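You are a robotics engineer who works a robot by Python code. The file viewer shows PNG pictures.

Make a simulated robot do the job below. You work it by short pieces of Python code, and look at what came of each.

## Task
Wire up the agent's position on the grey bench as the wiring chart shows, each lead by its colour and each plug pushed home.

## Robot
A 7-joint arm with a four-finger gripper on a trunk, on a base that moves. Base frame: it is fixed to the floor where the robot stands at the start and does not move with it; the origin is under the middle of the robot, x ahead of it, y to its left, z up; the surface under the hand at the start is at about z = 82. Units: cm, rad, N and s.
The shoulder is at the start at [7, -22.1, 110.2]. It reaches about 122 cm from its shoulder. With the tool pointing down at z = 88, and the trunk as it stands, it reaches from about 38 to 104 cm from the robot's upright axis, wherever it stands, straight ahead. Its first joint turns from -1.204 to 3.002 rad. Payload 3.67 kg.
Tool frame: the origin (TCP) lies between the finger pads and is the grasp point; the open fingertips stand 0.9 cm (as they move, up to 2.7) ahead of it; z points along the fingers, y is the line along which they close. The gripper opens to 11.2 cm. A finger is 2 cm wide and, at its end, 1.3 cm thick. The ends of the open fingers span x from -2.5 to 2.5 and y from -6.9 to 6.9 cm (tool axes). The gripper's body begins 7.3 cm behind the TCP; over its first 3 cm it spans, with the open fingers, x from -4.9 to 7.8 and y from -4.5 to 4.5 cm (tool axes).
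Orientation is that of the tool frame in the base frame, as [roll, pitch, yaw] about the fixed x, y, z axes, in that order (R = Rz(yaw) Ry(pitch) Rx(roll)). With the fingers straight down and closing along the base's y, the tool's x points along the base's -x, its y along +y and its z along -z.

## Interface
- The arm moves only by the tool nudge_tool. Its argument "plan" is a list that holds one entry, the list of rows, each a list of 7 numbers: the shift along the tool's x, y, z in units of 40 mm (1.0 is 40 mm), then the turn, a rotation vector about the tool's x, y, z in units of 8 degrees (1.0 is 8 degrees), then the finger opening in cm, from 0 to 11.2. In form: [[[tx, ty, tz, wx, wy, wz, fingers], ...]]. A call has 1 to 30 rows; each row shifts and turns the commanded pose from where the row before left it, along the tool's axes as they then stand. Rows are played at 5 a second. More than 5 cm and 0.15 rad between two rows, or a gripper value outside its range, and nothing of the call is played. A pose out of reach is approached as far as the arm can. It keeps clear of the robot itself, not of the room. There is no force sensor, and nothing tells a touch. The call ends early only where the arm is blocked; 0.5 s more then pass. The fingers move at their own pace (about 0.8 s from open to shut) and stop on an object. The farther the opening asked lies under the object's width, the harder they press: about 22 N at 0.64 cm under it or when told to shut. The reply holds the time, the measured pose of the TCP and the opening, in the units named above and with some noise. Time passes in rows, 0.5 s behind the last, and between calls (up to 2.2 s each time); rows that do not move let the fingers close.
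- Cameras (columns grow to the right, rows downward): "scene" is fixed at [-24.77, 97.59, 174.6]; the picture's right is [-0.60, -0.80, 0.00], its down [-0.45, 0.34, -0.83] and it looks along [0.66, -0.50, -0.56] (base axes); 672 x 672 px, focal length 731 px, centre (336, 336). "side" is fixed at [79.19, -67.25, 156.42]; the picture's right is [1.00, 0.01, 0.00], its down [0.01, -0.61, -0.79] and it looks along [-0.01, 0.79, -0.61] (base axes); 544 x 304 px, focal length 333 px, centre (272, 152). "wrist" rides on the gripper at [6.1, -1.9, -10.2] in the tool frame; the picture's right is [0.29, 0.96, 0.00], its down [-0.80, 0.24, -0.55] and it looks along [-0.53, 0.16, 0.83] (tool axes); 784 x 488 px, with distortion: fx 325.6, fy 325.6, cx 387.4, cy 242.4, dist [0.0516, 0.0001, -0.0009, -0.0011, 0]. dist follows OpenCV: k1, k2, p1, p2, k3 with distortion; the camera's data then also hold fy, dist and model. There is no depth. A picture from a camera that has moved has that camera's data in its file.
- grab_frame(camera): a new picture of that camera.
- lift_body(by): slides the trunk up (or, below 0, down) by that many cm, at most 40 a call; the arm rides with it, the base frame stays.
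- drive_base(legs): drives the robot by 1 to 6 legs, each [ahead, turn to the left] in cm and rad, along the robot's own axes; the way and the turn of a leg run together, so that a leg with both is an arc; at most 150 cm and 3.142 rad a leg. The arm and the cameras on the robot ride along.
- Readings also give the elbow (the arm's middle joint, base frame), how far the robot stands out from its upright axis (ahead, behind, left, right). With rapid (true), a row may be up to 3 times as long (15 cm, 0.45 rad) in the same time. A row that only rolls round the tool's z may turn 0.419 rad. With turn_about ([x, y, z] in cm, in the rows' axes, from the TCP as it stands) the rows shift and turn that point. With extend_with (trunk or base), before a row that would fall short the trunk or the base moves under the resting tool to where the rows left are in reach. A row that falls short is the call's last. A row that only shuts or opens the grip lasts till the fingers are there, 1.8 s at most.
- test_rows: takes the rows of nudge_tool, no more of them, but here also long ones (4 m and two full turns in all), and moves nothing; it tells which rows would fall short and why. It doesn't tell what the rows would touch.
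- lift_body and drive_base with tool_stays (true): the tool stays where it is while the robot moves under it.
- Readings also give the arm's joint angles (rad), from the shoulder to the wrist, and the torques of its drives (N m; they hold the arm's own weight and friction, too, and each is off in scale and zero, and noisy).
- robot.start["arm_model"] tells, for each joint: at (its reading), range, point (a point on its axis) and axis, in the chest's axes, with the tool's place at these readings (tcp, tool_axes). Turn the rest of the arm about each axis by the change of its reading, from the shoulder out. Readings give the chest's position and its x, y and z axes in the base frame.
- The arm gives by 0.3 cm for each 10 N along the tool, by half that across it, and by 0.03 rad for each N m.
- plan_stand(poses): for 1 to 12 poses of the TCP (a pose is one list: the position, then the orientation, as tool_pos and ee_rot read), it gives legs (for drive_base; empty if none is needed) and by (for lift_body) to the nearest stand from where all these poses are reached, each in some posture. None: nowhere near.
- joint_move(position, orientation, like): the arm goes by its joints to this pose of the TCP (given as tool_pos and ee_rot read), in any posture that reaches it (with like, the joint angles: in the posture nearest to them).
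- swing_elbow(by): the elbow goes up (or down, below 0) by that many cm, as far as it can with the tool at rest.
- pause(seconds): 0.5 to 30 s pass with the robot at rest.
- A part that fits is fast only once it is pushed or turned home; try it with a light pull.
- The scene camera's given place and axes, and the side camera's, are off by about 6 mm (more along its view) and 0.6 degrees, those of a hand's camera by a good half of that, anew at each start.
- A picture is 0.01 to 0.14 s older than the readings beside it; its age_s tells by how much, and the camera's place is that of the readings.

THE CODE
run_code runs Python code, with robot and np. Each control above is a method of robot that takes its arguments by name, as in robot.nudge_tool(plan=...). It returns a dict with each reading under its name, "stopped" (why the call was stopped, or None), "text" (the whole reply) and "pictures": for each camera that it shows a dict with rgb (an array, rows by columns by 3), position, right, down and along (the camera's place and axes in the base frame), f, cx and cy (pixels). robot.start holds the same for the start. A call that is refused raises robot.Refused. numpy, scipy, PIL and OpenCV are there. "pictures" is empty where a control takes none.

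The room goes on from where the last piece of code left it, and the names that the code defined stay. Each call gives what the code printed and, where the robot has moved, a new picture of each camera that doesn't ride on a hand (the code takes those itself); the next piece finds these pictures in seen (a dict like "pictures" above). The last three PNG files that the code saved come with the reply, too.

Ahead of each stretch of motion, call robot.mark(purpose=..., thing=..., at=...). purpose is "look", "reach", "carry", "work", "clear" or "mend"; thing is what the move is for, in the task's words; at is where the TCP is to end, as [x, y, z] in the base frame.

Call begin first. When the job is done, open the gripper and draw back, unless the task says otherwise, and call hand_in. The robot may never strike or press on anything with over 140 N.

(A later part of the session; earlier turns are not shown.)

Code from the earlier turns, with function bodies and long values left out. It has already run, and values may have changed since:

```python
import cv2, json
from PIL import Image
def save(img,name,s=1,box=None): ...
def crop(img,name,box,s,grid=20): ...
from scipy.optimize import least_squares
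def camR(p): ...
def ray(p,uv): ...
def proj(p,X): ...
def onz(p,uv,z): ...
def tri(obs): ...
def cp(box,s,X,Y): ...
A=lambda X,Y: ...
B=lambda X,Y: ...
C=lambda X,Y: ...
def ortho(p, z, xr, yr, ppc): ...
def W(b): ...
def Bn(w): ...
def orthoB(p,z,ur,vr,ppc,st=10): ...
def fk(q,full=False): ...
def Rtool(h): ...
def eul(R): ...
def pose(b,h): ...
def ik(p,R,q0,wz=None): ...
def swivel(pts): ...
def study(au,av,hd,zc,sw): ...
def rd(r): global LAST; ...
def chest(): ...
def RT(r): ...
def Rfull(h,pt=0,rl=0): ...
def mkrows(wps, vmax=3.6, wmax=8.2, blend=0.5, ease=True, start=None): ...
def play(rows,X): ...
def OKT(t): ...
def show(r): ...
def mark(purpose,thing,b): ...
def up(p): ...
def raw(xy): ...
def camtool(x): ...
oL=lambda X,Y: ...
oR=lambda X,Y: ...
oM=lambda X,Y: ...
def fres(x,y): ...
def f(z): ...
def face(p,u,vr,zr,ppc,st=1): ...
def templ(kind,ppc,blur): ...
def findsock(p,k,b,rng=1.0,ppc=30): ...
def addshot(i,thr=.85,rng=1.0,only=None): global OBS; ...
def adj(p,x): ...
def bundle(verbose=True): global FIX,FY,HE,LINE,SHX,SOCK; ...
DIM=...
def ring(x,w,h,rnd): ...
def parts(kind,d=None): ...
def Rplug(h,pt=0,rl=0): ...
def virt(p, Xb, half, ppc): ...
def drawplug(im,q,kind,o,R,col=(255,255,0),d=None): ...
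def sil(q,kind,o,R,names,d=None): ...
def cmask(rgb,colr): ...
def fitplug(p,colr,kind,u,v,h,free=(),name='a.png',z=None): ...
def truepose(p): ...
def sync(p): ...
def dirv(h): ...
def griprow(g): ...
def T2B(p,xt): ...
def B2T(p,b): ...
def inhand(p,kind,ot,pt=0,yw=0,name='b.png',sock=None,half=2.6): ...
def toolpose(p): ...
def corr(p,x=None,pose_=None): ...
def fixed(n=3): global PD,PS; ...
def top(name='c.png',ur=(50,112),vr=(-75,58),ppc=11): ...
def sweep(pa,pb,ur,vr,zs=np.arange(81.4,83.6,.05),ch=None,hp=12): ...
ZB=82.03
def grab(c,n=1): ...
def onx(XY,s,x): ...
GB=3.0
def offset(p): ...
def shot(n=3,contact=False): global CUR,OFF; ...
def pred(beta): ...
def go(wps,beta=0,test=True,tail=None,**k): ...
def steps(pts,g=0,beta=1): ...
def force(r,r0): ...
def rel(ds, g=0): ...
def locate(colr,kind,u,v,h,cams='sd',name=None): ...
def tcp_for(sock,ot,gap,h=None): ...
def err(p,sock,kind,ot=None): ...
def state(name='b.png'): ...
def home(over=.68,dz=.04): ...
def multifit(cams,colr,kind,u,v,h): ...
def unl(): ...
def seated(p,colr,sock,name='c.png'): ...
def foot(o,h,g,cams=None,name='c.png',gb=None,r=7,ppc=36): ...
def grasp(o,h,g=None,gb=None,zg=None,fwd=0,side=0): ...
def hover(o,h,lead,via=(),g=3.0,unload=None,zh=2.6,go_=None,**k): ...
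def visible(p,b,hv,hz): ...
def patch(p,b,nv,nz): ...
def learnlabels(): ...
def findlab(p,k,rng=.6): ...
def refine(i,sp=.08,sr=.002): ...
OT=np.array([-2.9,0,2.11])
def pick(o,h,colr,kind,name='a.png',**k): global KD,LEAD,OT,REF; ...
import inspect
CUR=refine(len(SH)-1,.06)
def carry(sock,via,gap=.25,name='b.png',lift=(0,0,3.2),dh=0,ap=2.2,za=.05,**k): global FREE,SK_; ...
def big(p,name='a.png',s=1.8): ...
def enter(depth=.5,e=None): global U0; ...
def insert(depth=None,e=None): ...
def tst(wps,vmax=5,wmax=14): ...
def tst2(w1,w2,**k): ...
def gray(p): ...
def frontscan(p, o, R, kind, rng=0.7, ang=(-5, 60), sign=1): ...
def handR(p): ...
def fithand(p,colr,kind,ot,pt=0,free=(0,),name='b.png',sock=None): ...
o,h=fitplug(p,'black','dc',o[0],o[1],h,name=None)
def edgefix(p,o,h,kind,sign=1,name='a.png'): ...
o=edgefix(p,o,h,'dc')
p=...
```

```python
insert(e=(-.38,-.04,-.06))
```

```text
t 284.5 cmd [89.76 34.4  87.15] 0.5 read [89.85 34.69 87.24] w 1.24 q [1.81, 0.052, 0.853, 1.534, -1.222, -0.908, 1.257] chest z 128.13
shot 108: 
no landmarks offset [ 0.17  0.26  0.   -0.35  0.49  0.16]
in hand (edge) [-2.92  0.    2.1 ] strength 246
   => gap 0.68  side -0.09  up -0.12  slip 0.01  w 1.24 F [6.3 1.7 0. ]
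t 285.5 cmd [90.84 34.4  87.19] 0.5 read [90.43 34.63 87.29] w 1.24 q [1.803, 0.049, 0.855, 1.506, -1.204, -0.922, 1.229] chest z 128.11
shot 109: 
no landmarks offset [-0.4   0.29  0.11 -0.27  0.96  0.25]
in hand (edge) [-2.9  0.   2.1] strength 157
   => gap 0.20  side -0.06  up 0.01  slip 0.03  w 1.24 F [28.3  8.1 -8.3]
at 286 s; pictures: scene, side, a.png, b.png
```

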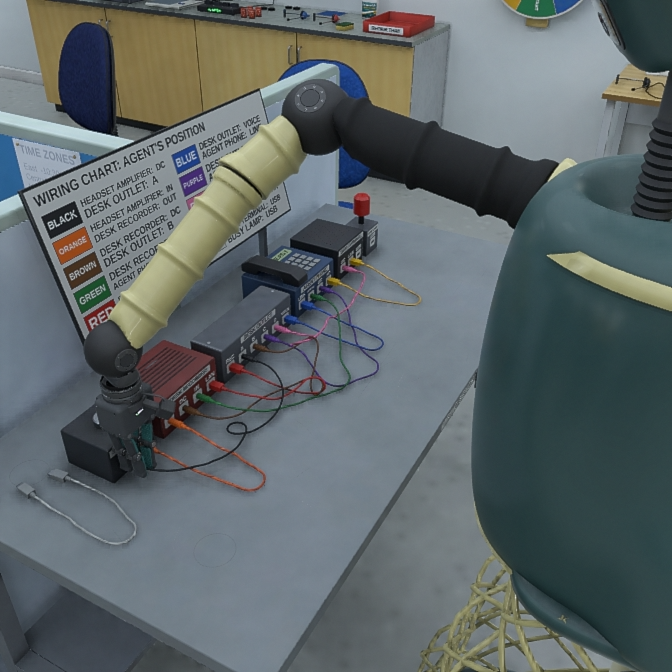

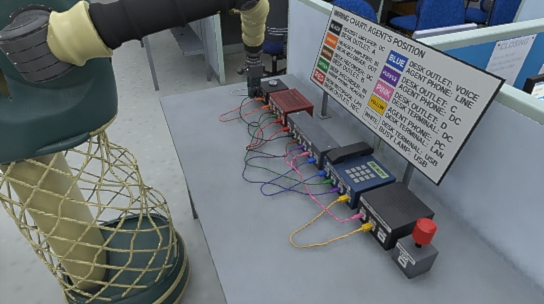

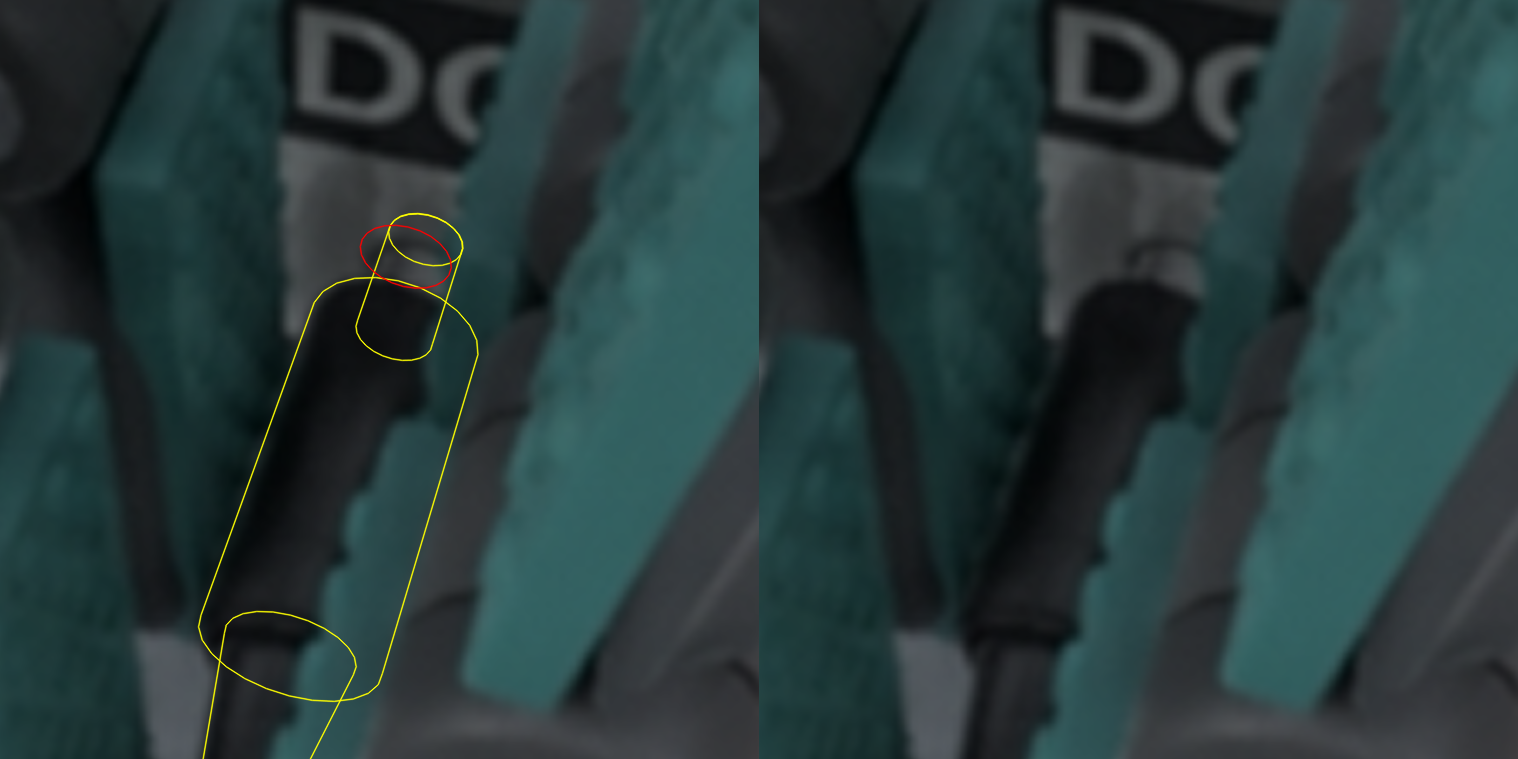

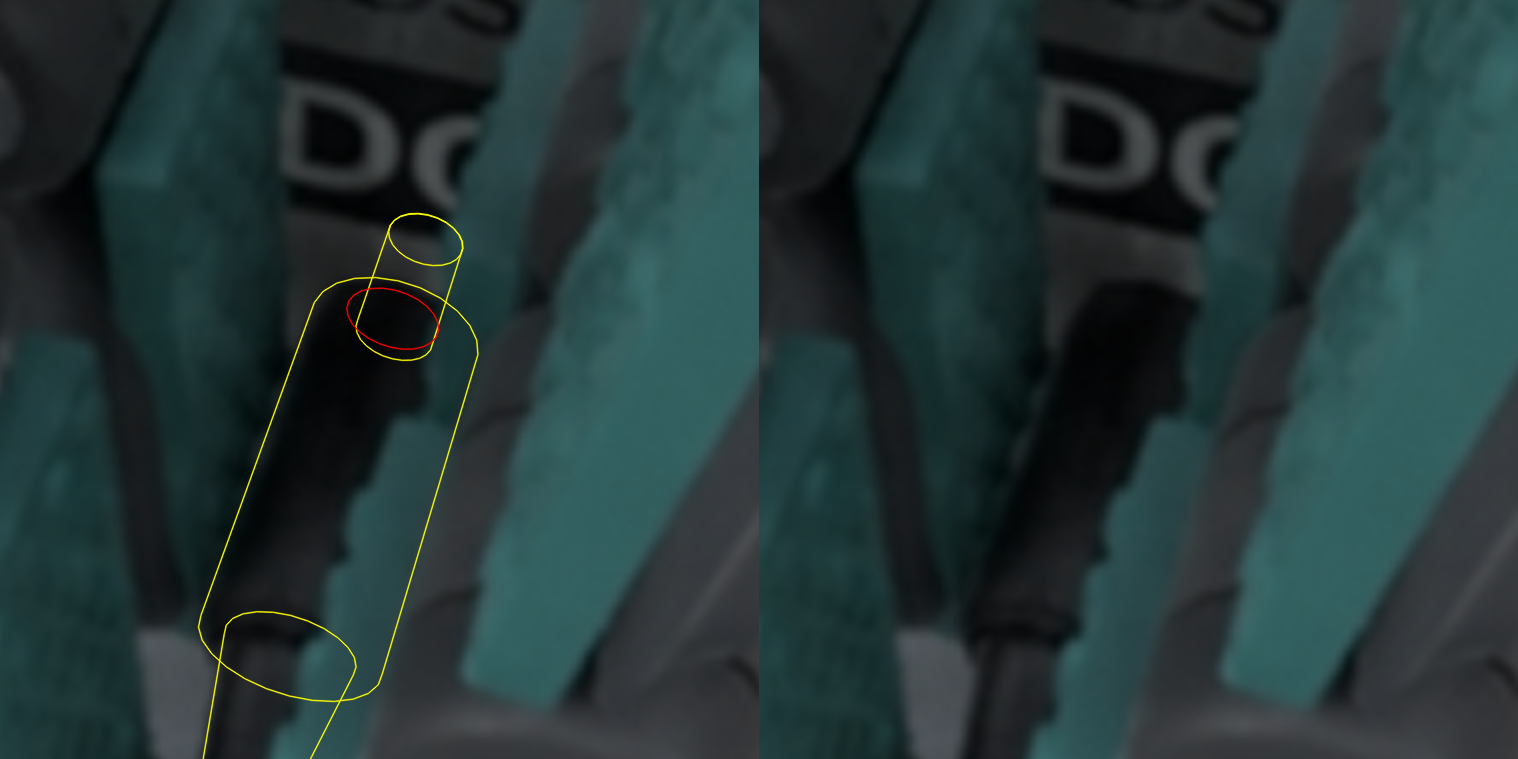

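```python
fixed(4)
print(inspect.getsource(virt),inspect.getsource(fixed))
def zoom(p,b,half,s,marks=()):
    e=proj(p,W(np.array(b,float))).ravel();x0,y0=int(e[0]-half),int(e[1]-half)
    M=np.float32([[s,0,-x0*s+(s-1)/2],[0,s,-y0*s+(s-1)/2]]);im=cv2.warpAffine(p['rgb'],M,(2*half*s,2*half*s),flags=cv2.INTER_CUBIC)
    for P,c in marks:
        E=proj(p,W(np.array(P,float)));E=(E-[x0,y0])*s+(s-1)/2;cv2.polylines(im,[np.int32(E*16)],False,c,1,cv2.LINE_AA,4)
    return im
def circ(u,v,z,r): a=np.linspace(0,2*np.pi,40);return np.c_[u+r*np.cos(a),v+r*np.sin(a),0*a+z]
mk=[(circ(97.2,-61.3,92,2),(255,255,0)),(circ(97.2,-61.3,97.6,2),(255,255,0)),(np.array([[93.73,-61.4,82],[93.73,-61.4,98]]),(0,255,255))]
Image.fromarray(np.hstack([zoom(PS,(96,-61,90),36,10,mk),zoom(PD,(96,-61,90),40,9,mk)])).save('a.png')
im=orthoB(PS,ZB+.9,(96,112),(34,52),50,2);Image.fromarray(np.hstack([im[:800],zoom(PS,(104,44,82.5),40,10)])).save('b.png')
tp=truepose(CUR)[0];print(tp)
mk=[(np.array([tp+[4.9,-4.5,7.3],tp+[4.9,4.5,7.3],tp+[4.9,4.5,10.3],tp+[4.9,-4.5,10.3],tp+[4.9,-4.5,7.3]]),(255,255,0)),(np.array([tp+[4.9,0,0],tp+[4.9,0,18]]),(0,255,255)),(np.array([tp+[0,0,-2.7],tp+[0,0,18]]),(255,0,255))]
Image.fromarray(np.hstack([zoom(PS,tp+[0,0,8],70,5,mk),zoom(PD,tp+[0,0,8],35,10,mk)])).save('c.png')
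```

```text
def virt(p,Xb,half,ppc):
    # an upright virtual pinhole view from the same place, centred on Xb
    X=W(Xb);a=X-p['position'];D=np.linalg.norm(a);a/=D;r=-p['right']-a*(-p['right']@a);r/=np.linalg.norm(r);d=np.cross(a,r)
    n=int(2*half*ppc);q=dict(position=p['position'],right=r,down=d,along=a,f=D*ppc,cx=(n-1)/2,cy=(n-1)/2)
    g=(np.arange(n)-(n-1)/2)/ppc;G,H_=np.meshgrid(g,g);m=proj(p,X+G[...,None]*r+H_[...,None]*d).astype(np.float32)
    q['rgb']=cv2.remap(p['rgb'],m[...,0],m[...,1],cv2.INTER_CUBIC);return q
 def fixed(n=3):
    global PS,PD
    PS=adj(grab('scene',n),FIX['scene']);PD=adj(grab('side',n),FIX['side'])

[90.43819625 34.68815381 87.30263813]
at 286 s; pictures: a.png, b.png, c.png
```

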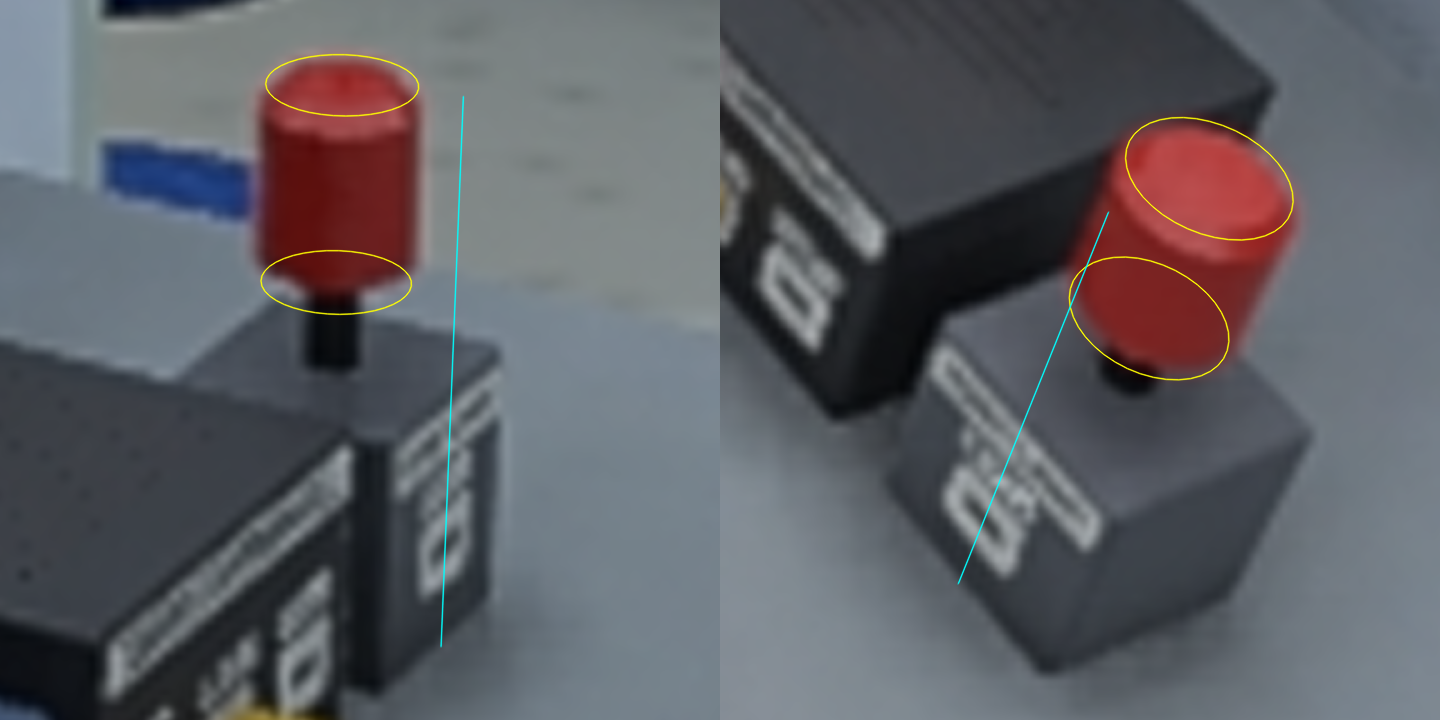

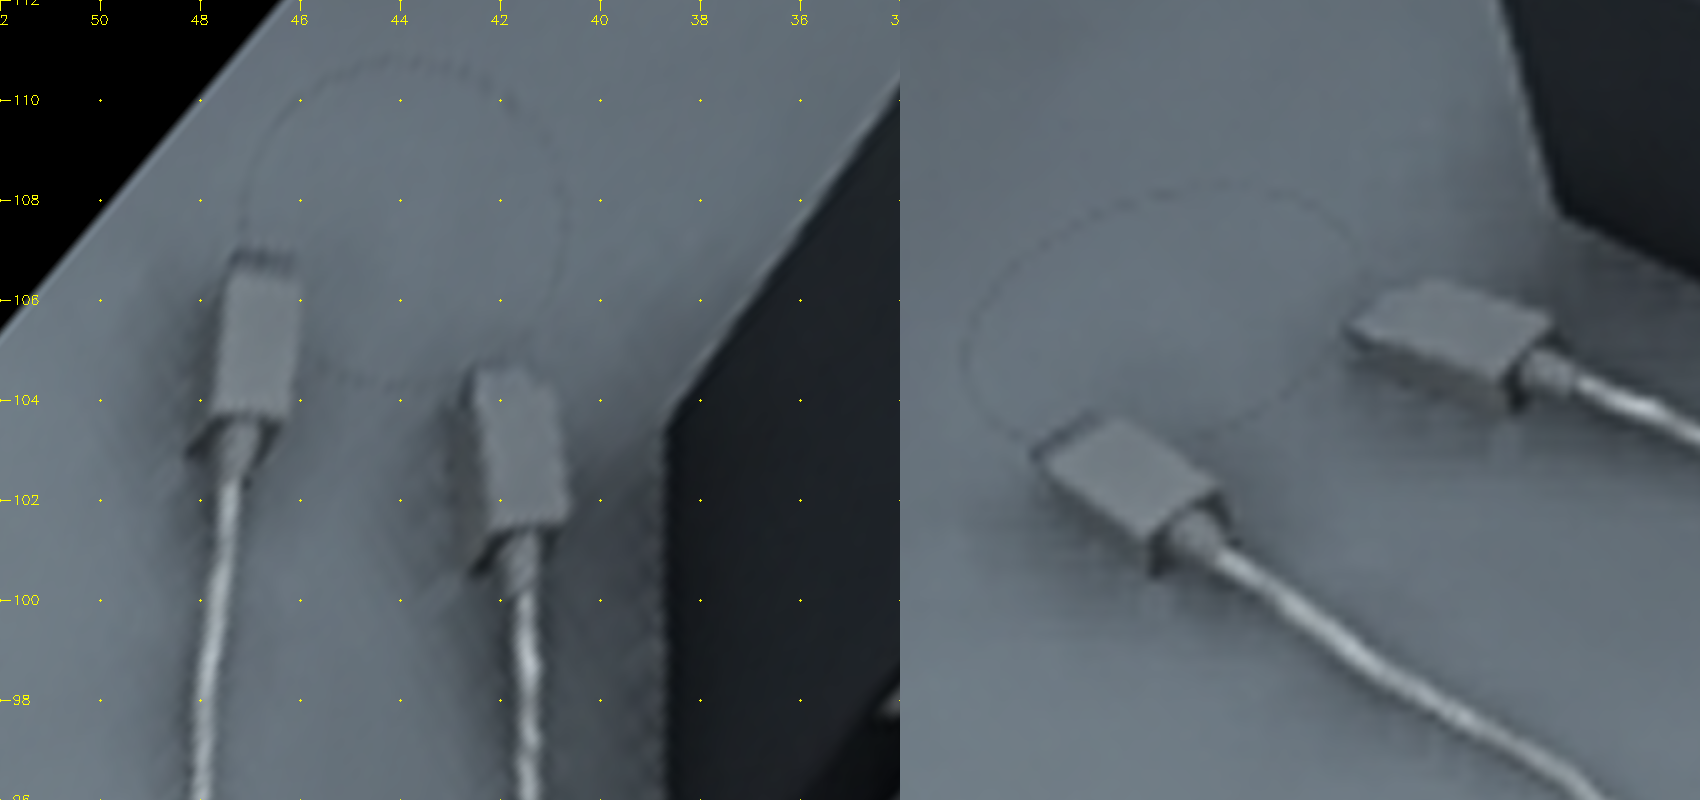

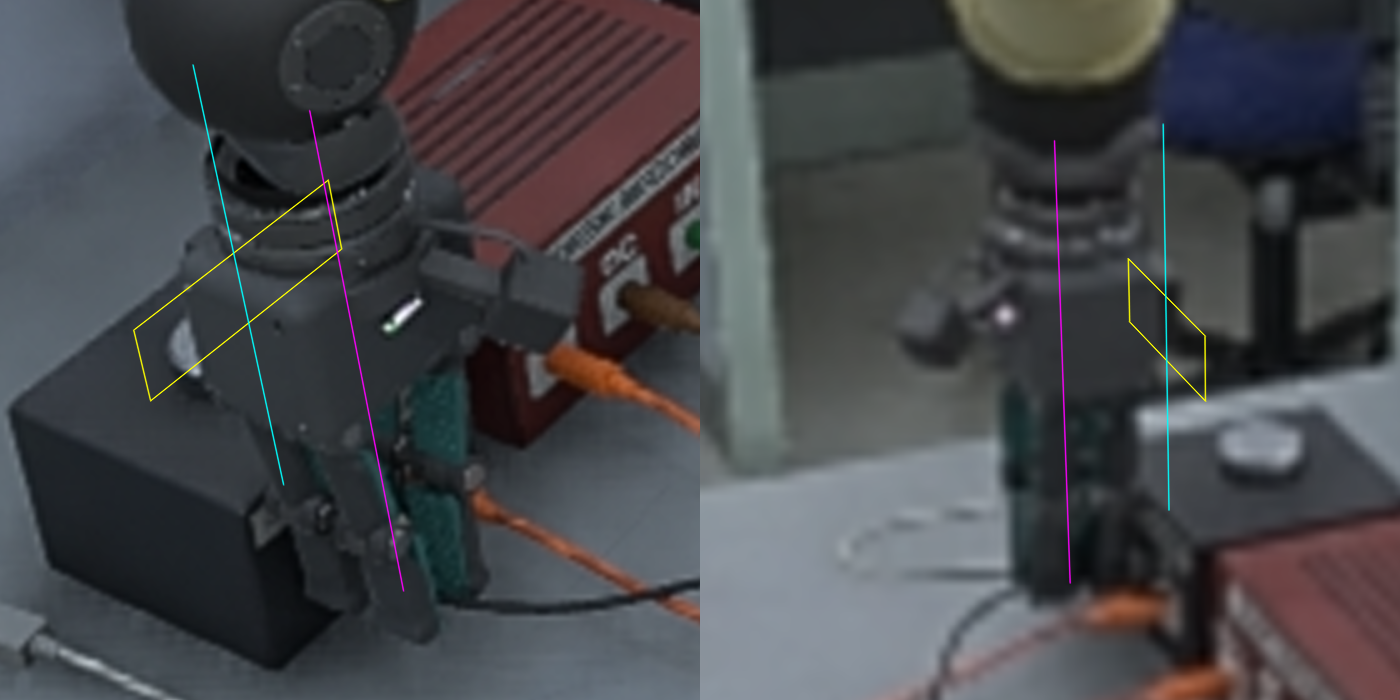

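```python
o=np.array([106.3,46.68,82.48]);h=-6.0;GBW=3.85
p=hover(o-(GBW-GB)*dirv(h),h,'white plug',via=[(89.8,41,92,-2,2.7),(98,46.8,91.5,-6,3.0)],unload=unl(),g=3.0,wmax=8.4,vmax=3.2)
def showplug(p,o,h,kind,name='a.png',d=None):
    q=virt(p,o+Rplug(h)@[-1.,0,0],3.4,100);im=q['rgb'].copy();drawplug(im,q,kind,o,Rplug(h),d=d or DIM[kind]);Image.fromarray(np.hstack([im,q['rgb']])).save(name);return q
q=showplug(p,o,h,'usb');big(p,'b.png')
Image.fromarray(orthoB(p,ZB+.9,(101,109),(43,51),90,1)).save('c.png')
```

```text
t 286.3 cmd [90.07 34.4  87.19] 0.5 read [90.42 34.68 87.29] w 2.32 q [1.798, 0.059, 0.864, 1.522, -1.239, -0.909, 1.255] chest z 128.35
t 289.3 cmd [102.08  46.72  87.15] -5.8 read [102.69  46.87  87.25] w 2.94 q [1.637, -0.209, 0.934, 0.887, -1.07, -1.127, 1.056] chest z 127.13
shot 110: 
no landmarks offset [ 0.64  0.35  0.13 -0.12  0.07 -0.13]
at 289 s; pictures: scene, side, a.png, b.png, c.png
```

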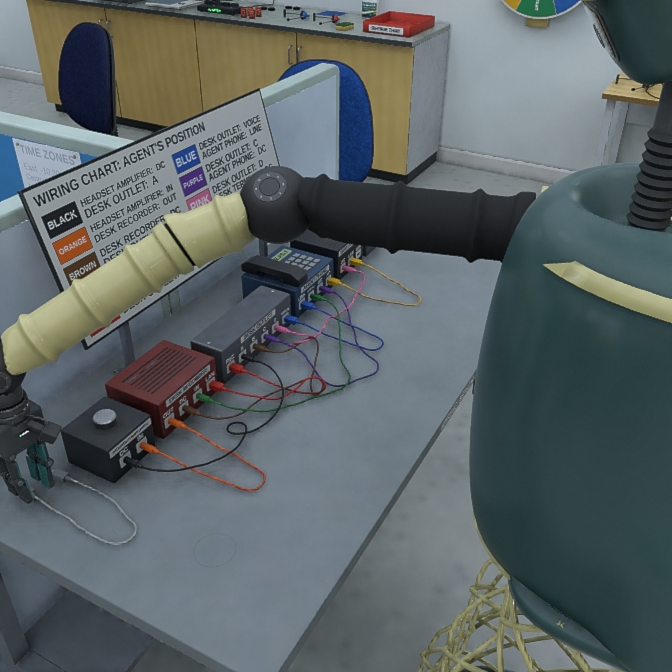

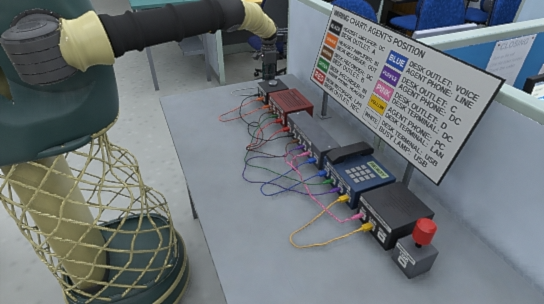

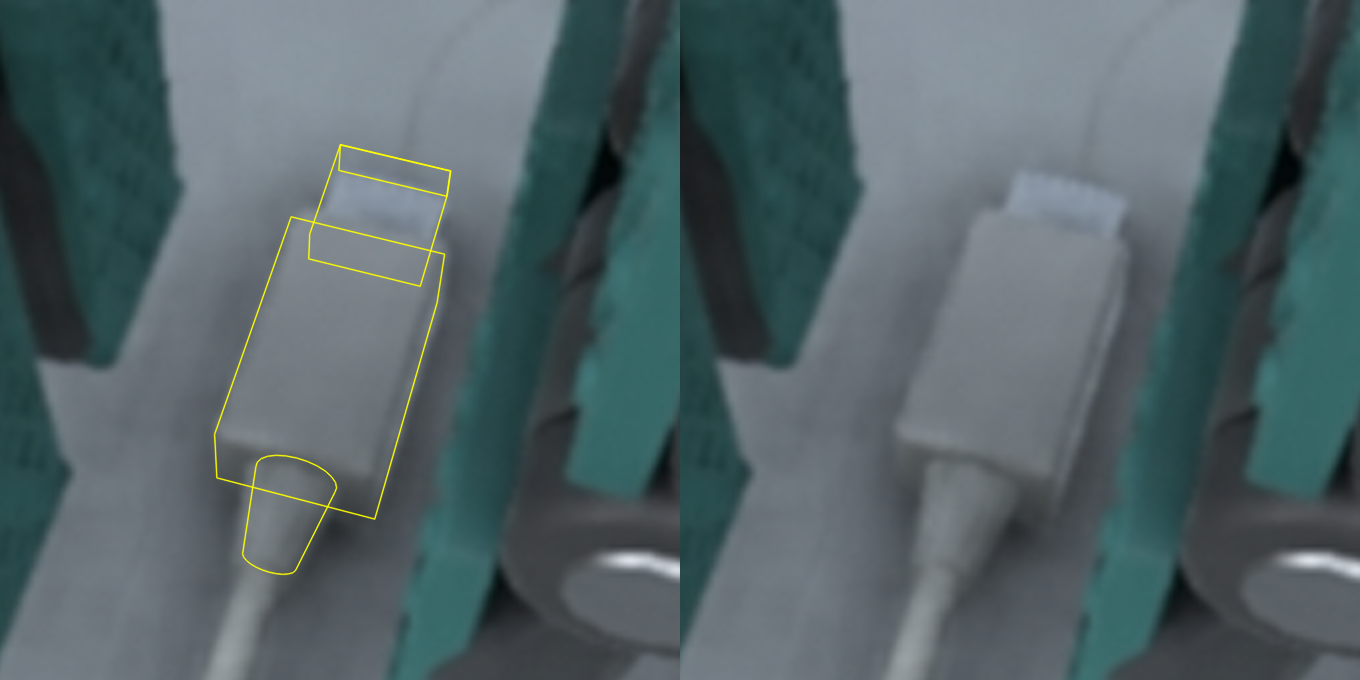

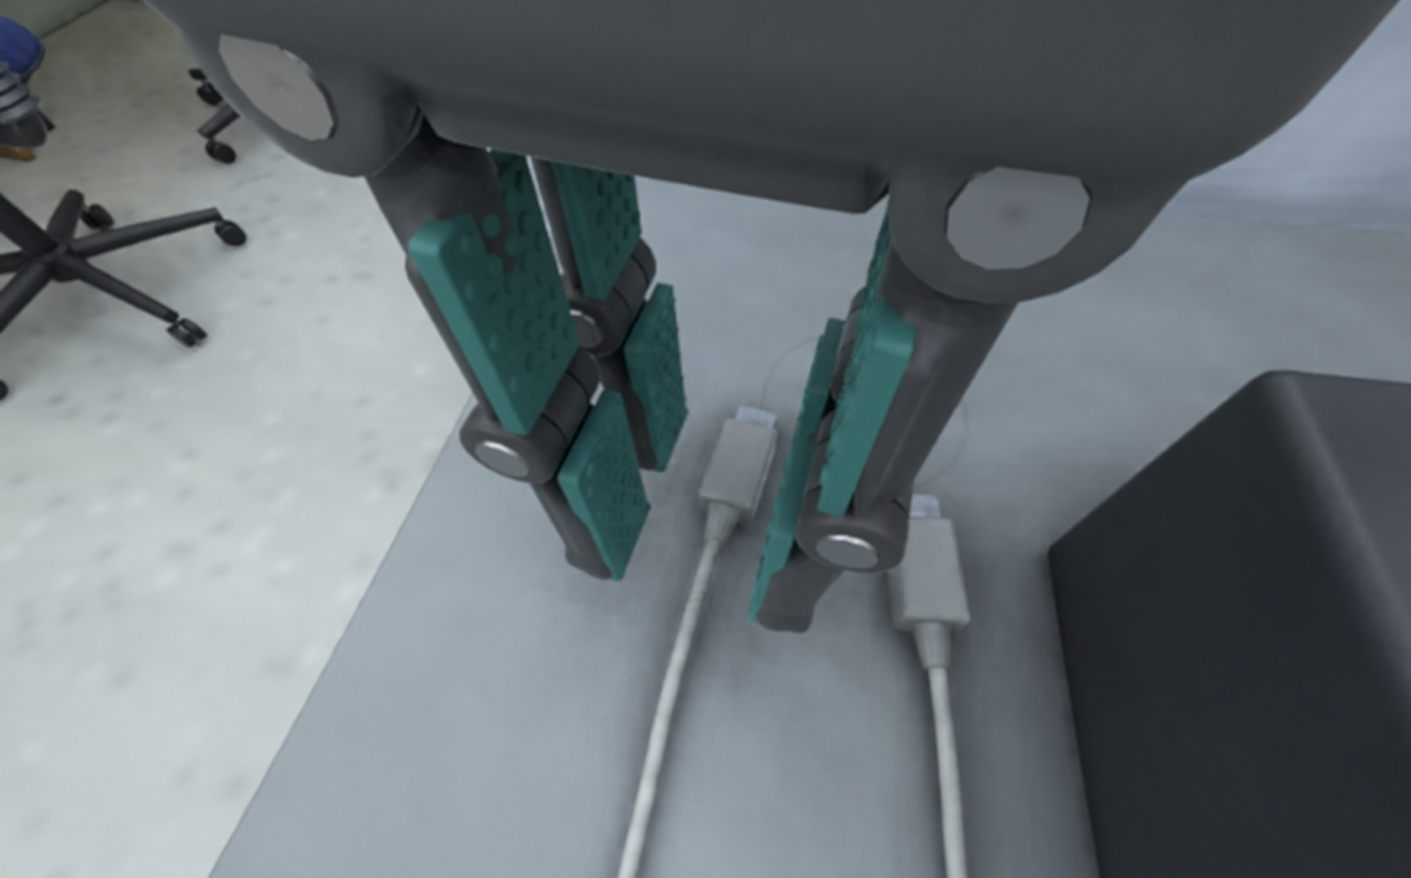

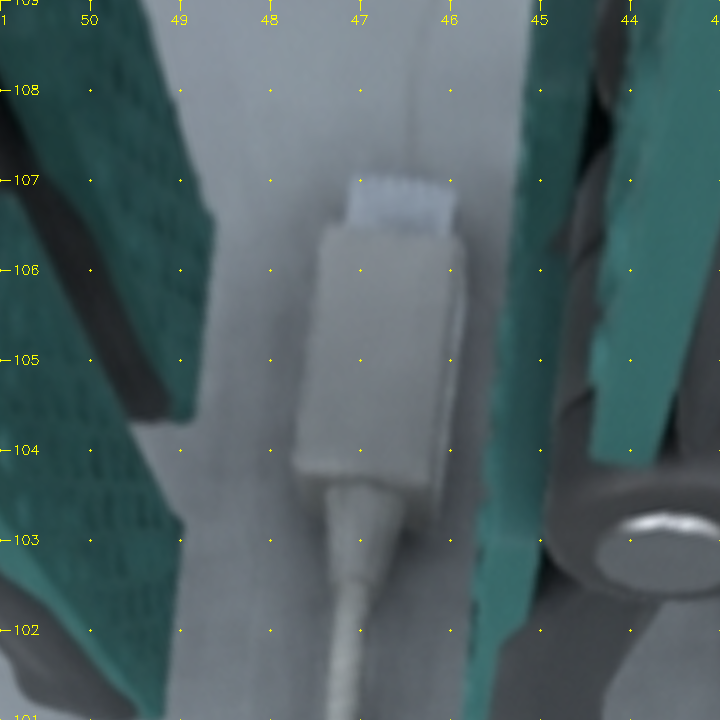

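```python
pw=dict(CUR);pw['rgb']=grab('wrist',8)['rgb']
def enh(im,lo=50,hi=170): return np.uint8(np.clip((im.astype(float)-lo)/(hi-lo),0,1)*255)
def grid(im,st=50):
    im=im.copy()
    for k in range(0,im.shape[0],st):
        cv2.putText(im,str(k),(2,k+4),0,.35,(255,255,0),1);cv2.putText(im,str(k),(k-8,12),0,.35,(255,255,0),1)
        for j in range(0,im.shape[1],st): cv2.circle(im,(j,k),1,(255,255,0),-1)
    return im
q1=virt(pw,np.array([105.2,46.8,82.5]),2.8,130);q2=virt(pw,np.array([103.0,41.7,82.5]),2.8,130)
Image.fromarray(np.hstack([grid(enh(q1['rgb'])),grid(enh(q2['rgb']))])).save('a.png')
s1=virt(PS,np.array([105.2,46.8,82.5]),2.8,130);s2=virt(PS,np.array([103.0,41.7,82.5]),2.8,130)
Image.fromarray(np.hstack([grid(enh(s1['rgb'],50,150)),grid(enh(s2['rgb'],50,150))])).save('b.png')
```

```text
at 289 s; pictures: a.png, b.png
```

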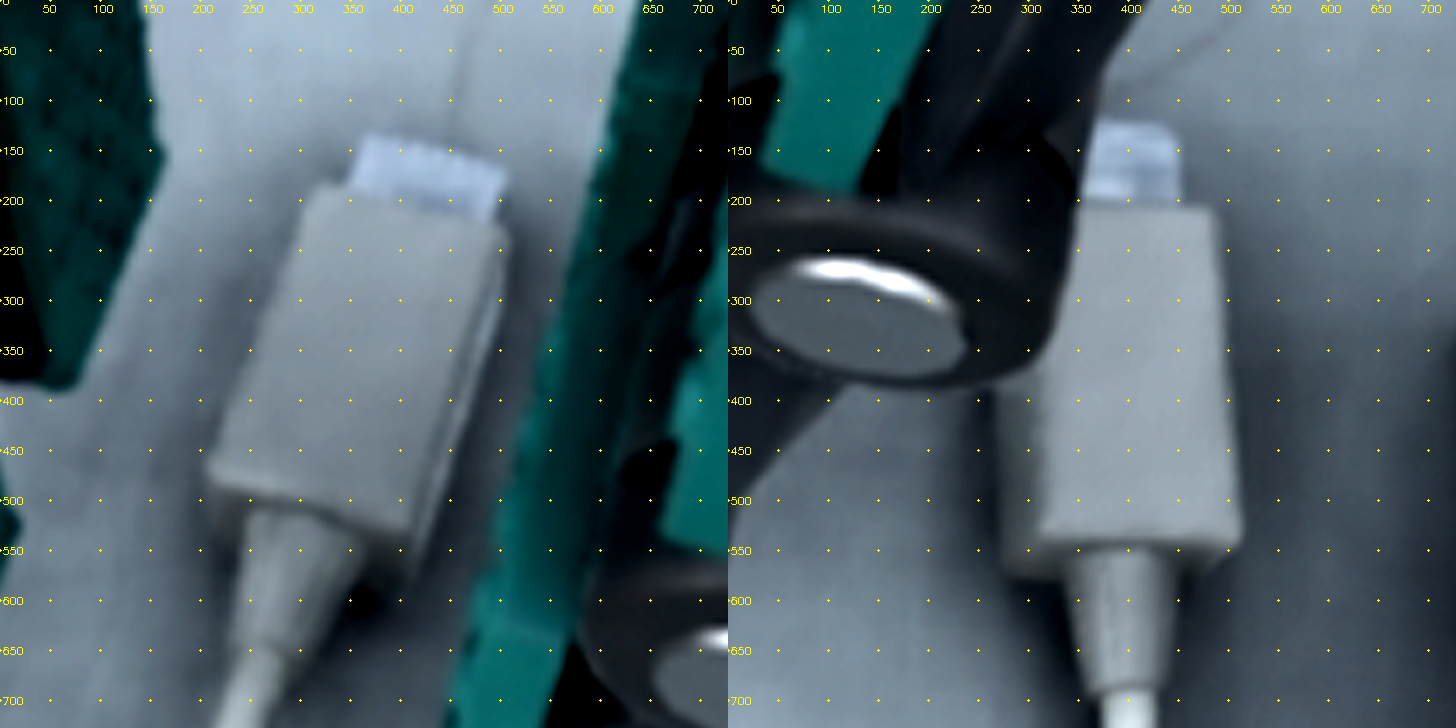

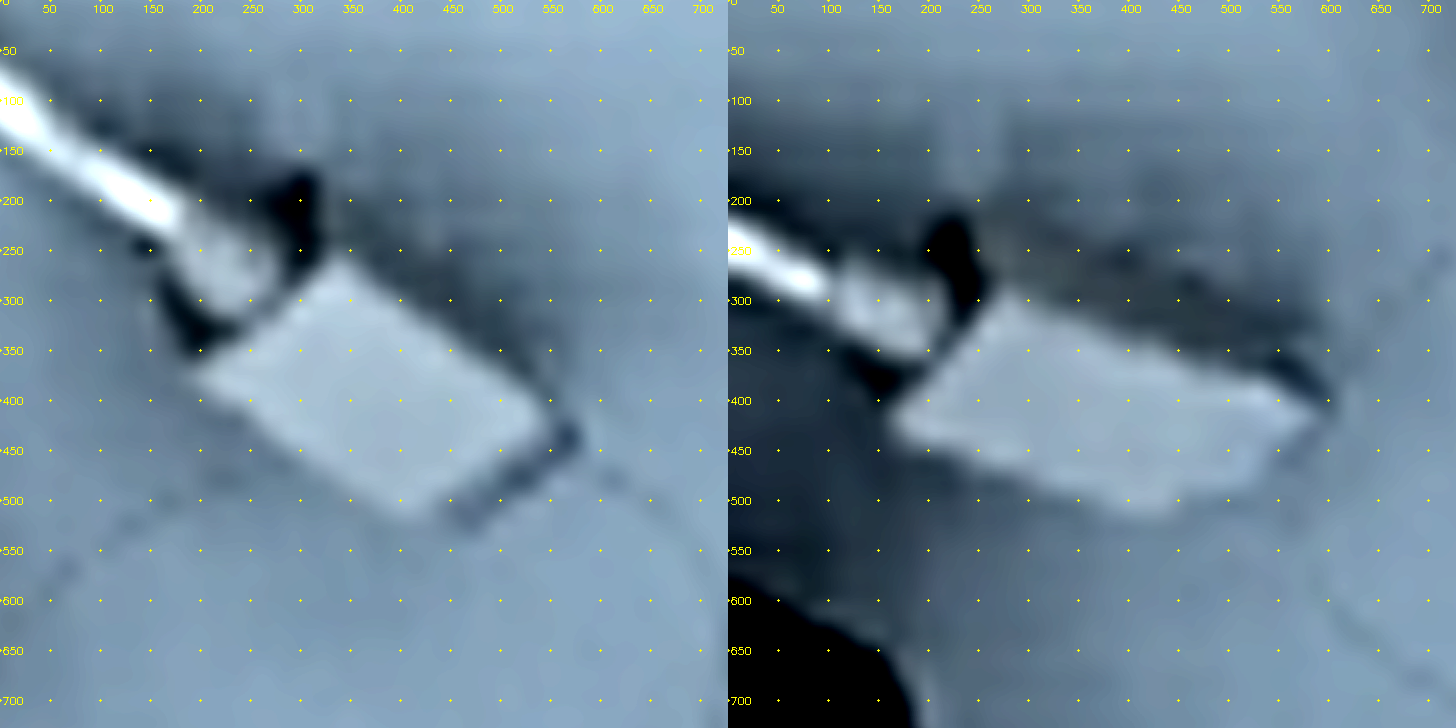

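```python
def usbpt(n,L,w,hh,nl):
    return {'TRL':(-L,w/2,hh/2),'TRR':(-L,-w/2,hh/2),'TFL':(0,w/2,hh/2),'TFR':(0,-w/2,hh/2),'BRL':(-L,w/2,-hh/2),'BRR':(-L,-w/2,-hh/2),'NL':(nl,.57,.2),'NR':(nl,-.57,.2)}[n]
ob=[(q1,0,'TRL',(205,475)),(q1,0,'TFL',(310,180)),(q1,0,'TFR',(507,228)),(q1,0,'NL',(366,132)),(q1,0,'NR',(508,169)),(q1,0,'BRR',(410,592)),
(q2,1,'TRL',(309,540)),(q2,1,'TRR',(515,540)),(q2,1,'TFR',(485,207)),(q2,1,'BRL',(273,580)),(q2,1,'NR',(448,122)),
(s1,0,'TRL',(335,253)),(s1,0,'TRR',(187,378)),(s1,0,'TFR',(410,525)),(s1,0,'TFL',(550,410)),(s1,0,'BRL',(305,172)),(s1,0,'NL',(583,440)),(s1,0,'NR',(470,532)),
(s2,1,'TRL',(272,288)),(s2,1,'TRR',(160,425)),(s2,1,'TFR',(430,517)),(s2,1,'BRL',(230,208)),(s2,1,'NL',(600,410)),(s2,1,'NR',(530,484))]
def f(x):
    r=[]
    for q,k,n,uv in ob:
        sc=q is s1 or q is s2
        P=np.array([x[3*k]+sc*x[10],x[3*k+1]+sc*x[11],ZB+x[8]/2])+Rplug(x[3*k+2])@np.array(usbpt(n,*x[6:10]))
        r+=list((proj(q,W(P)).ravel()-uv)/(7 if sc else 4))
    return np.array(r)
s=least_squares(f,[106.4,46.7,-6,104,42,8,2.6,1.6,.9,.9,0,0],loss='soft_l1');print(s.x.round(2),np.sqrt(np.diag(np.linalg.inv(s.jac.T@s.jac))).round(2));print(s.fun.round(1).reshape(-1,2).tolist())
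DIM['usb'].update(L=float(s.x[6]),w=1.6,h=float(np.clip(s.x[8],.85,1.0)),nl=float(s.x[9]),nw=1.16,nh=.42,rl=1.1,r0=.43)
o=np.array([s.x[0],s.x[1],ZB+DIM['usb']['h']/2]);h=s.x[2];showplug(pw,o,h,'usb')
```

```text
[ 1.0638e+02  4.6640e+01 -6.5400e+00  1.0417e+02  4.1720e+01  7.2700e+00
  2.7400e+00  1.5700e+00  9.8000e-01  8.0000e-01 -4.0000e-02  8.0000e-02] [0.04 0.02 0.43 0.04 0.03 0.63 0.03 0.02 0.05 0.04 0.03 0.03]
[[0.1, 0.4], [0.8, 0.1], [0.3, 0.3], [0.1, -0.4], [-1.3, -1.2], [-0.3, 0.1], [0.3, -0.7], [0.1, 0.9], [-0.1, 0.0], [0.5, -0.9], [-2.3, 2.1], [0.6, 0.6], [-0.4, -0.1], [-1.6, 0.2], [0.4, -0.2], [-0.0, -0.5], [-0.0, 0.3], [0.2, -0.6], [-0.1, 0.4], [-0.9, 0.0], [0.4, 0.3], [1.6, -1.1], [0.9, -0.6], [-1.4, 2.5]]
at 289 s; pictures: a.png
```

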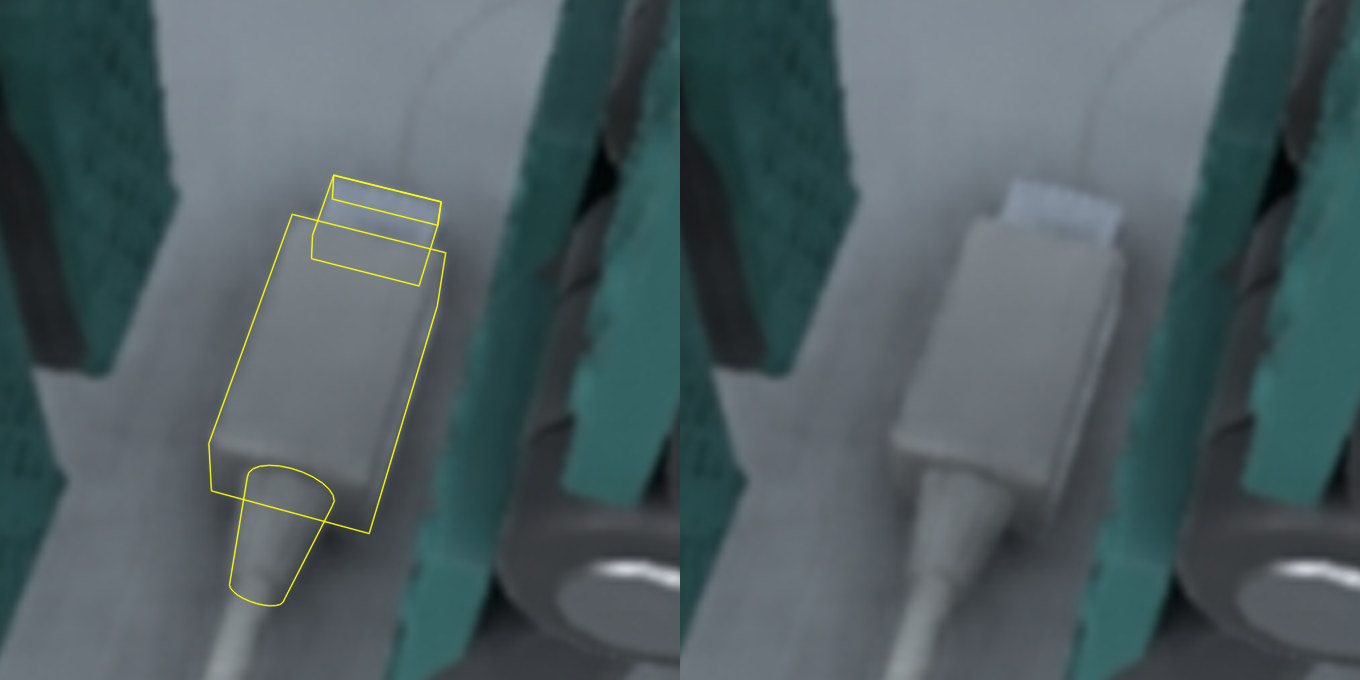

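```python
DIM['usb'].update(L=2.7,h=.95,nl=.9);o[2]=ZB+.475
LEAD='white';KD='usb'
p=grasp(o,h,gb=GBW);w=LAST['gripper_width'];zt=truepose(p)[0][2];print(w,zt)
if zt<84.85: zt=.5*zt+.5*84.76
OT=np.array([-GBW,0,zt-ZB-DIM[KD]['h']/2]);print(OT,B2T(p,o))
inhand(p,KD,OT,0,0,name='a.png'); big(p,'b.png')
```

```text
t 290.7 cmd [102.    46.72  84.55] -6.4 read [102.36  46.87  84.68] w 1.63 q [1.609, -0.218, 0.911, 0.871, -1.068, -1.105, 1.059] chest z 127.13
shot 111: 
no landmarks offset [ 0.44  0.16  0.14 -0.1   0.06 -0.17]
1.63 84.69152299368793
[-3.85       0.         2.2207615] [-3.93703352  0.20536162  2.18308666]
at 291 s; pictures: scene, side, a.png, b.png
```

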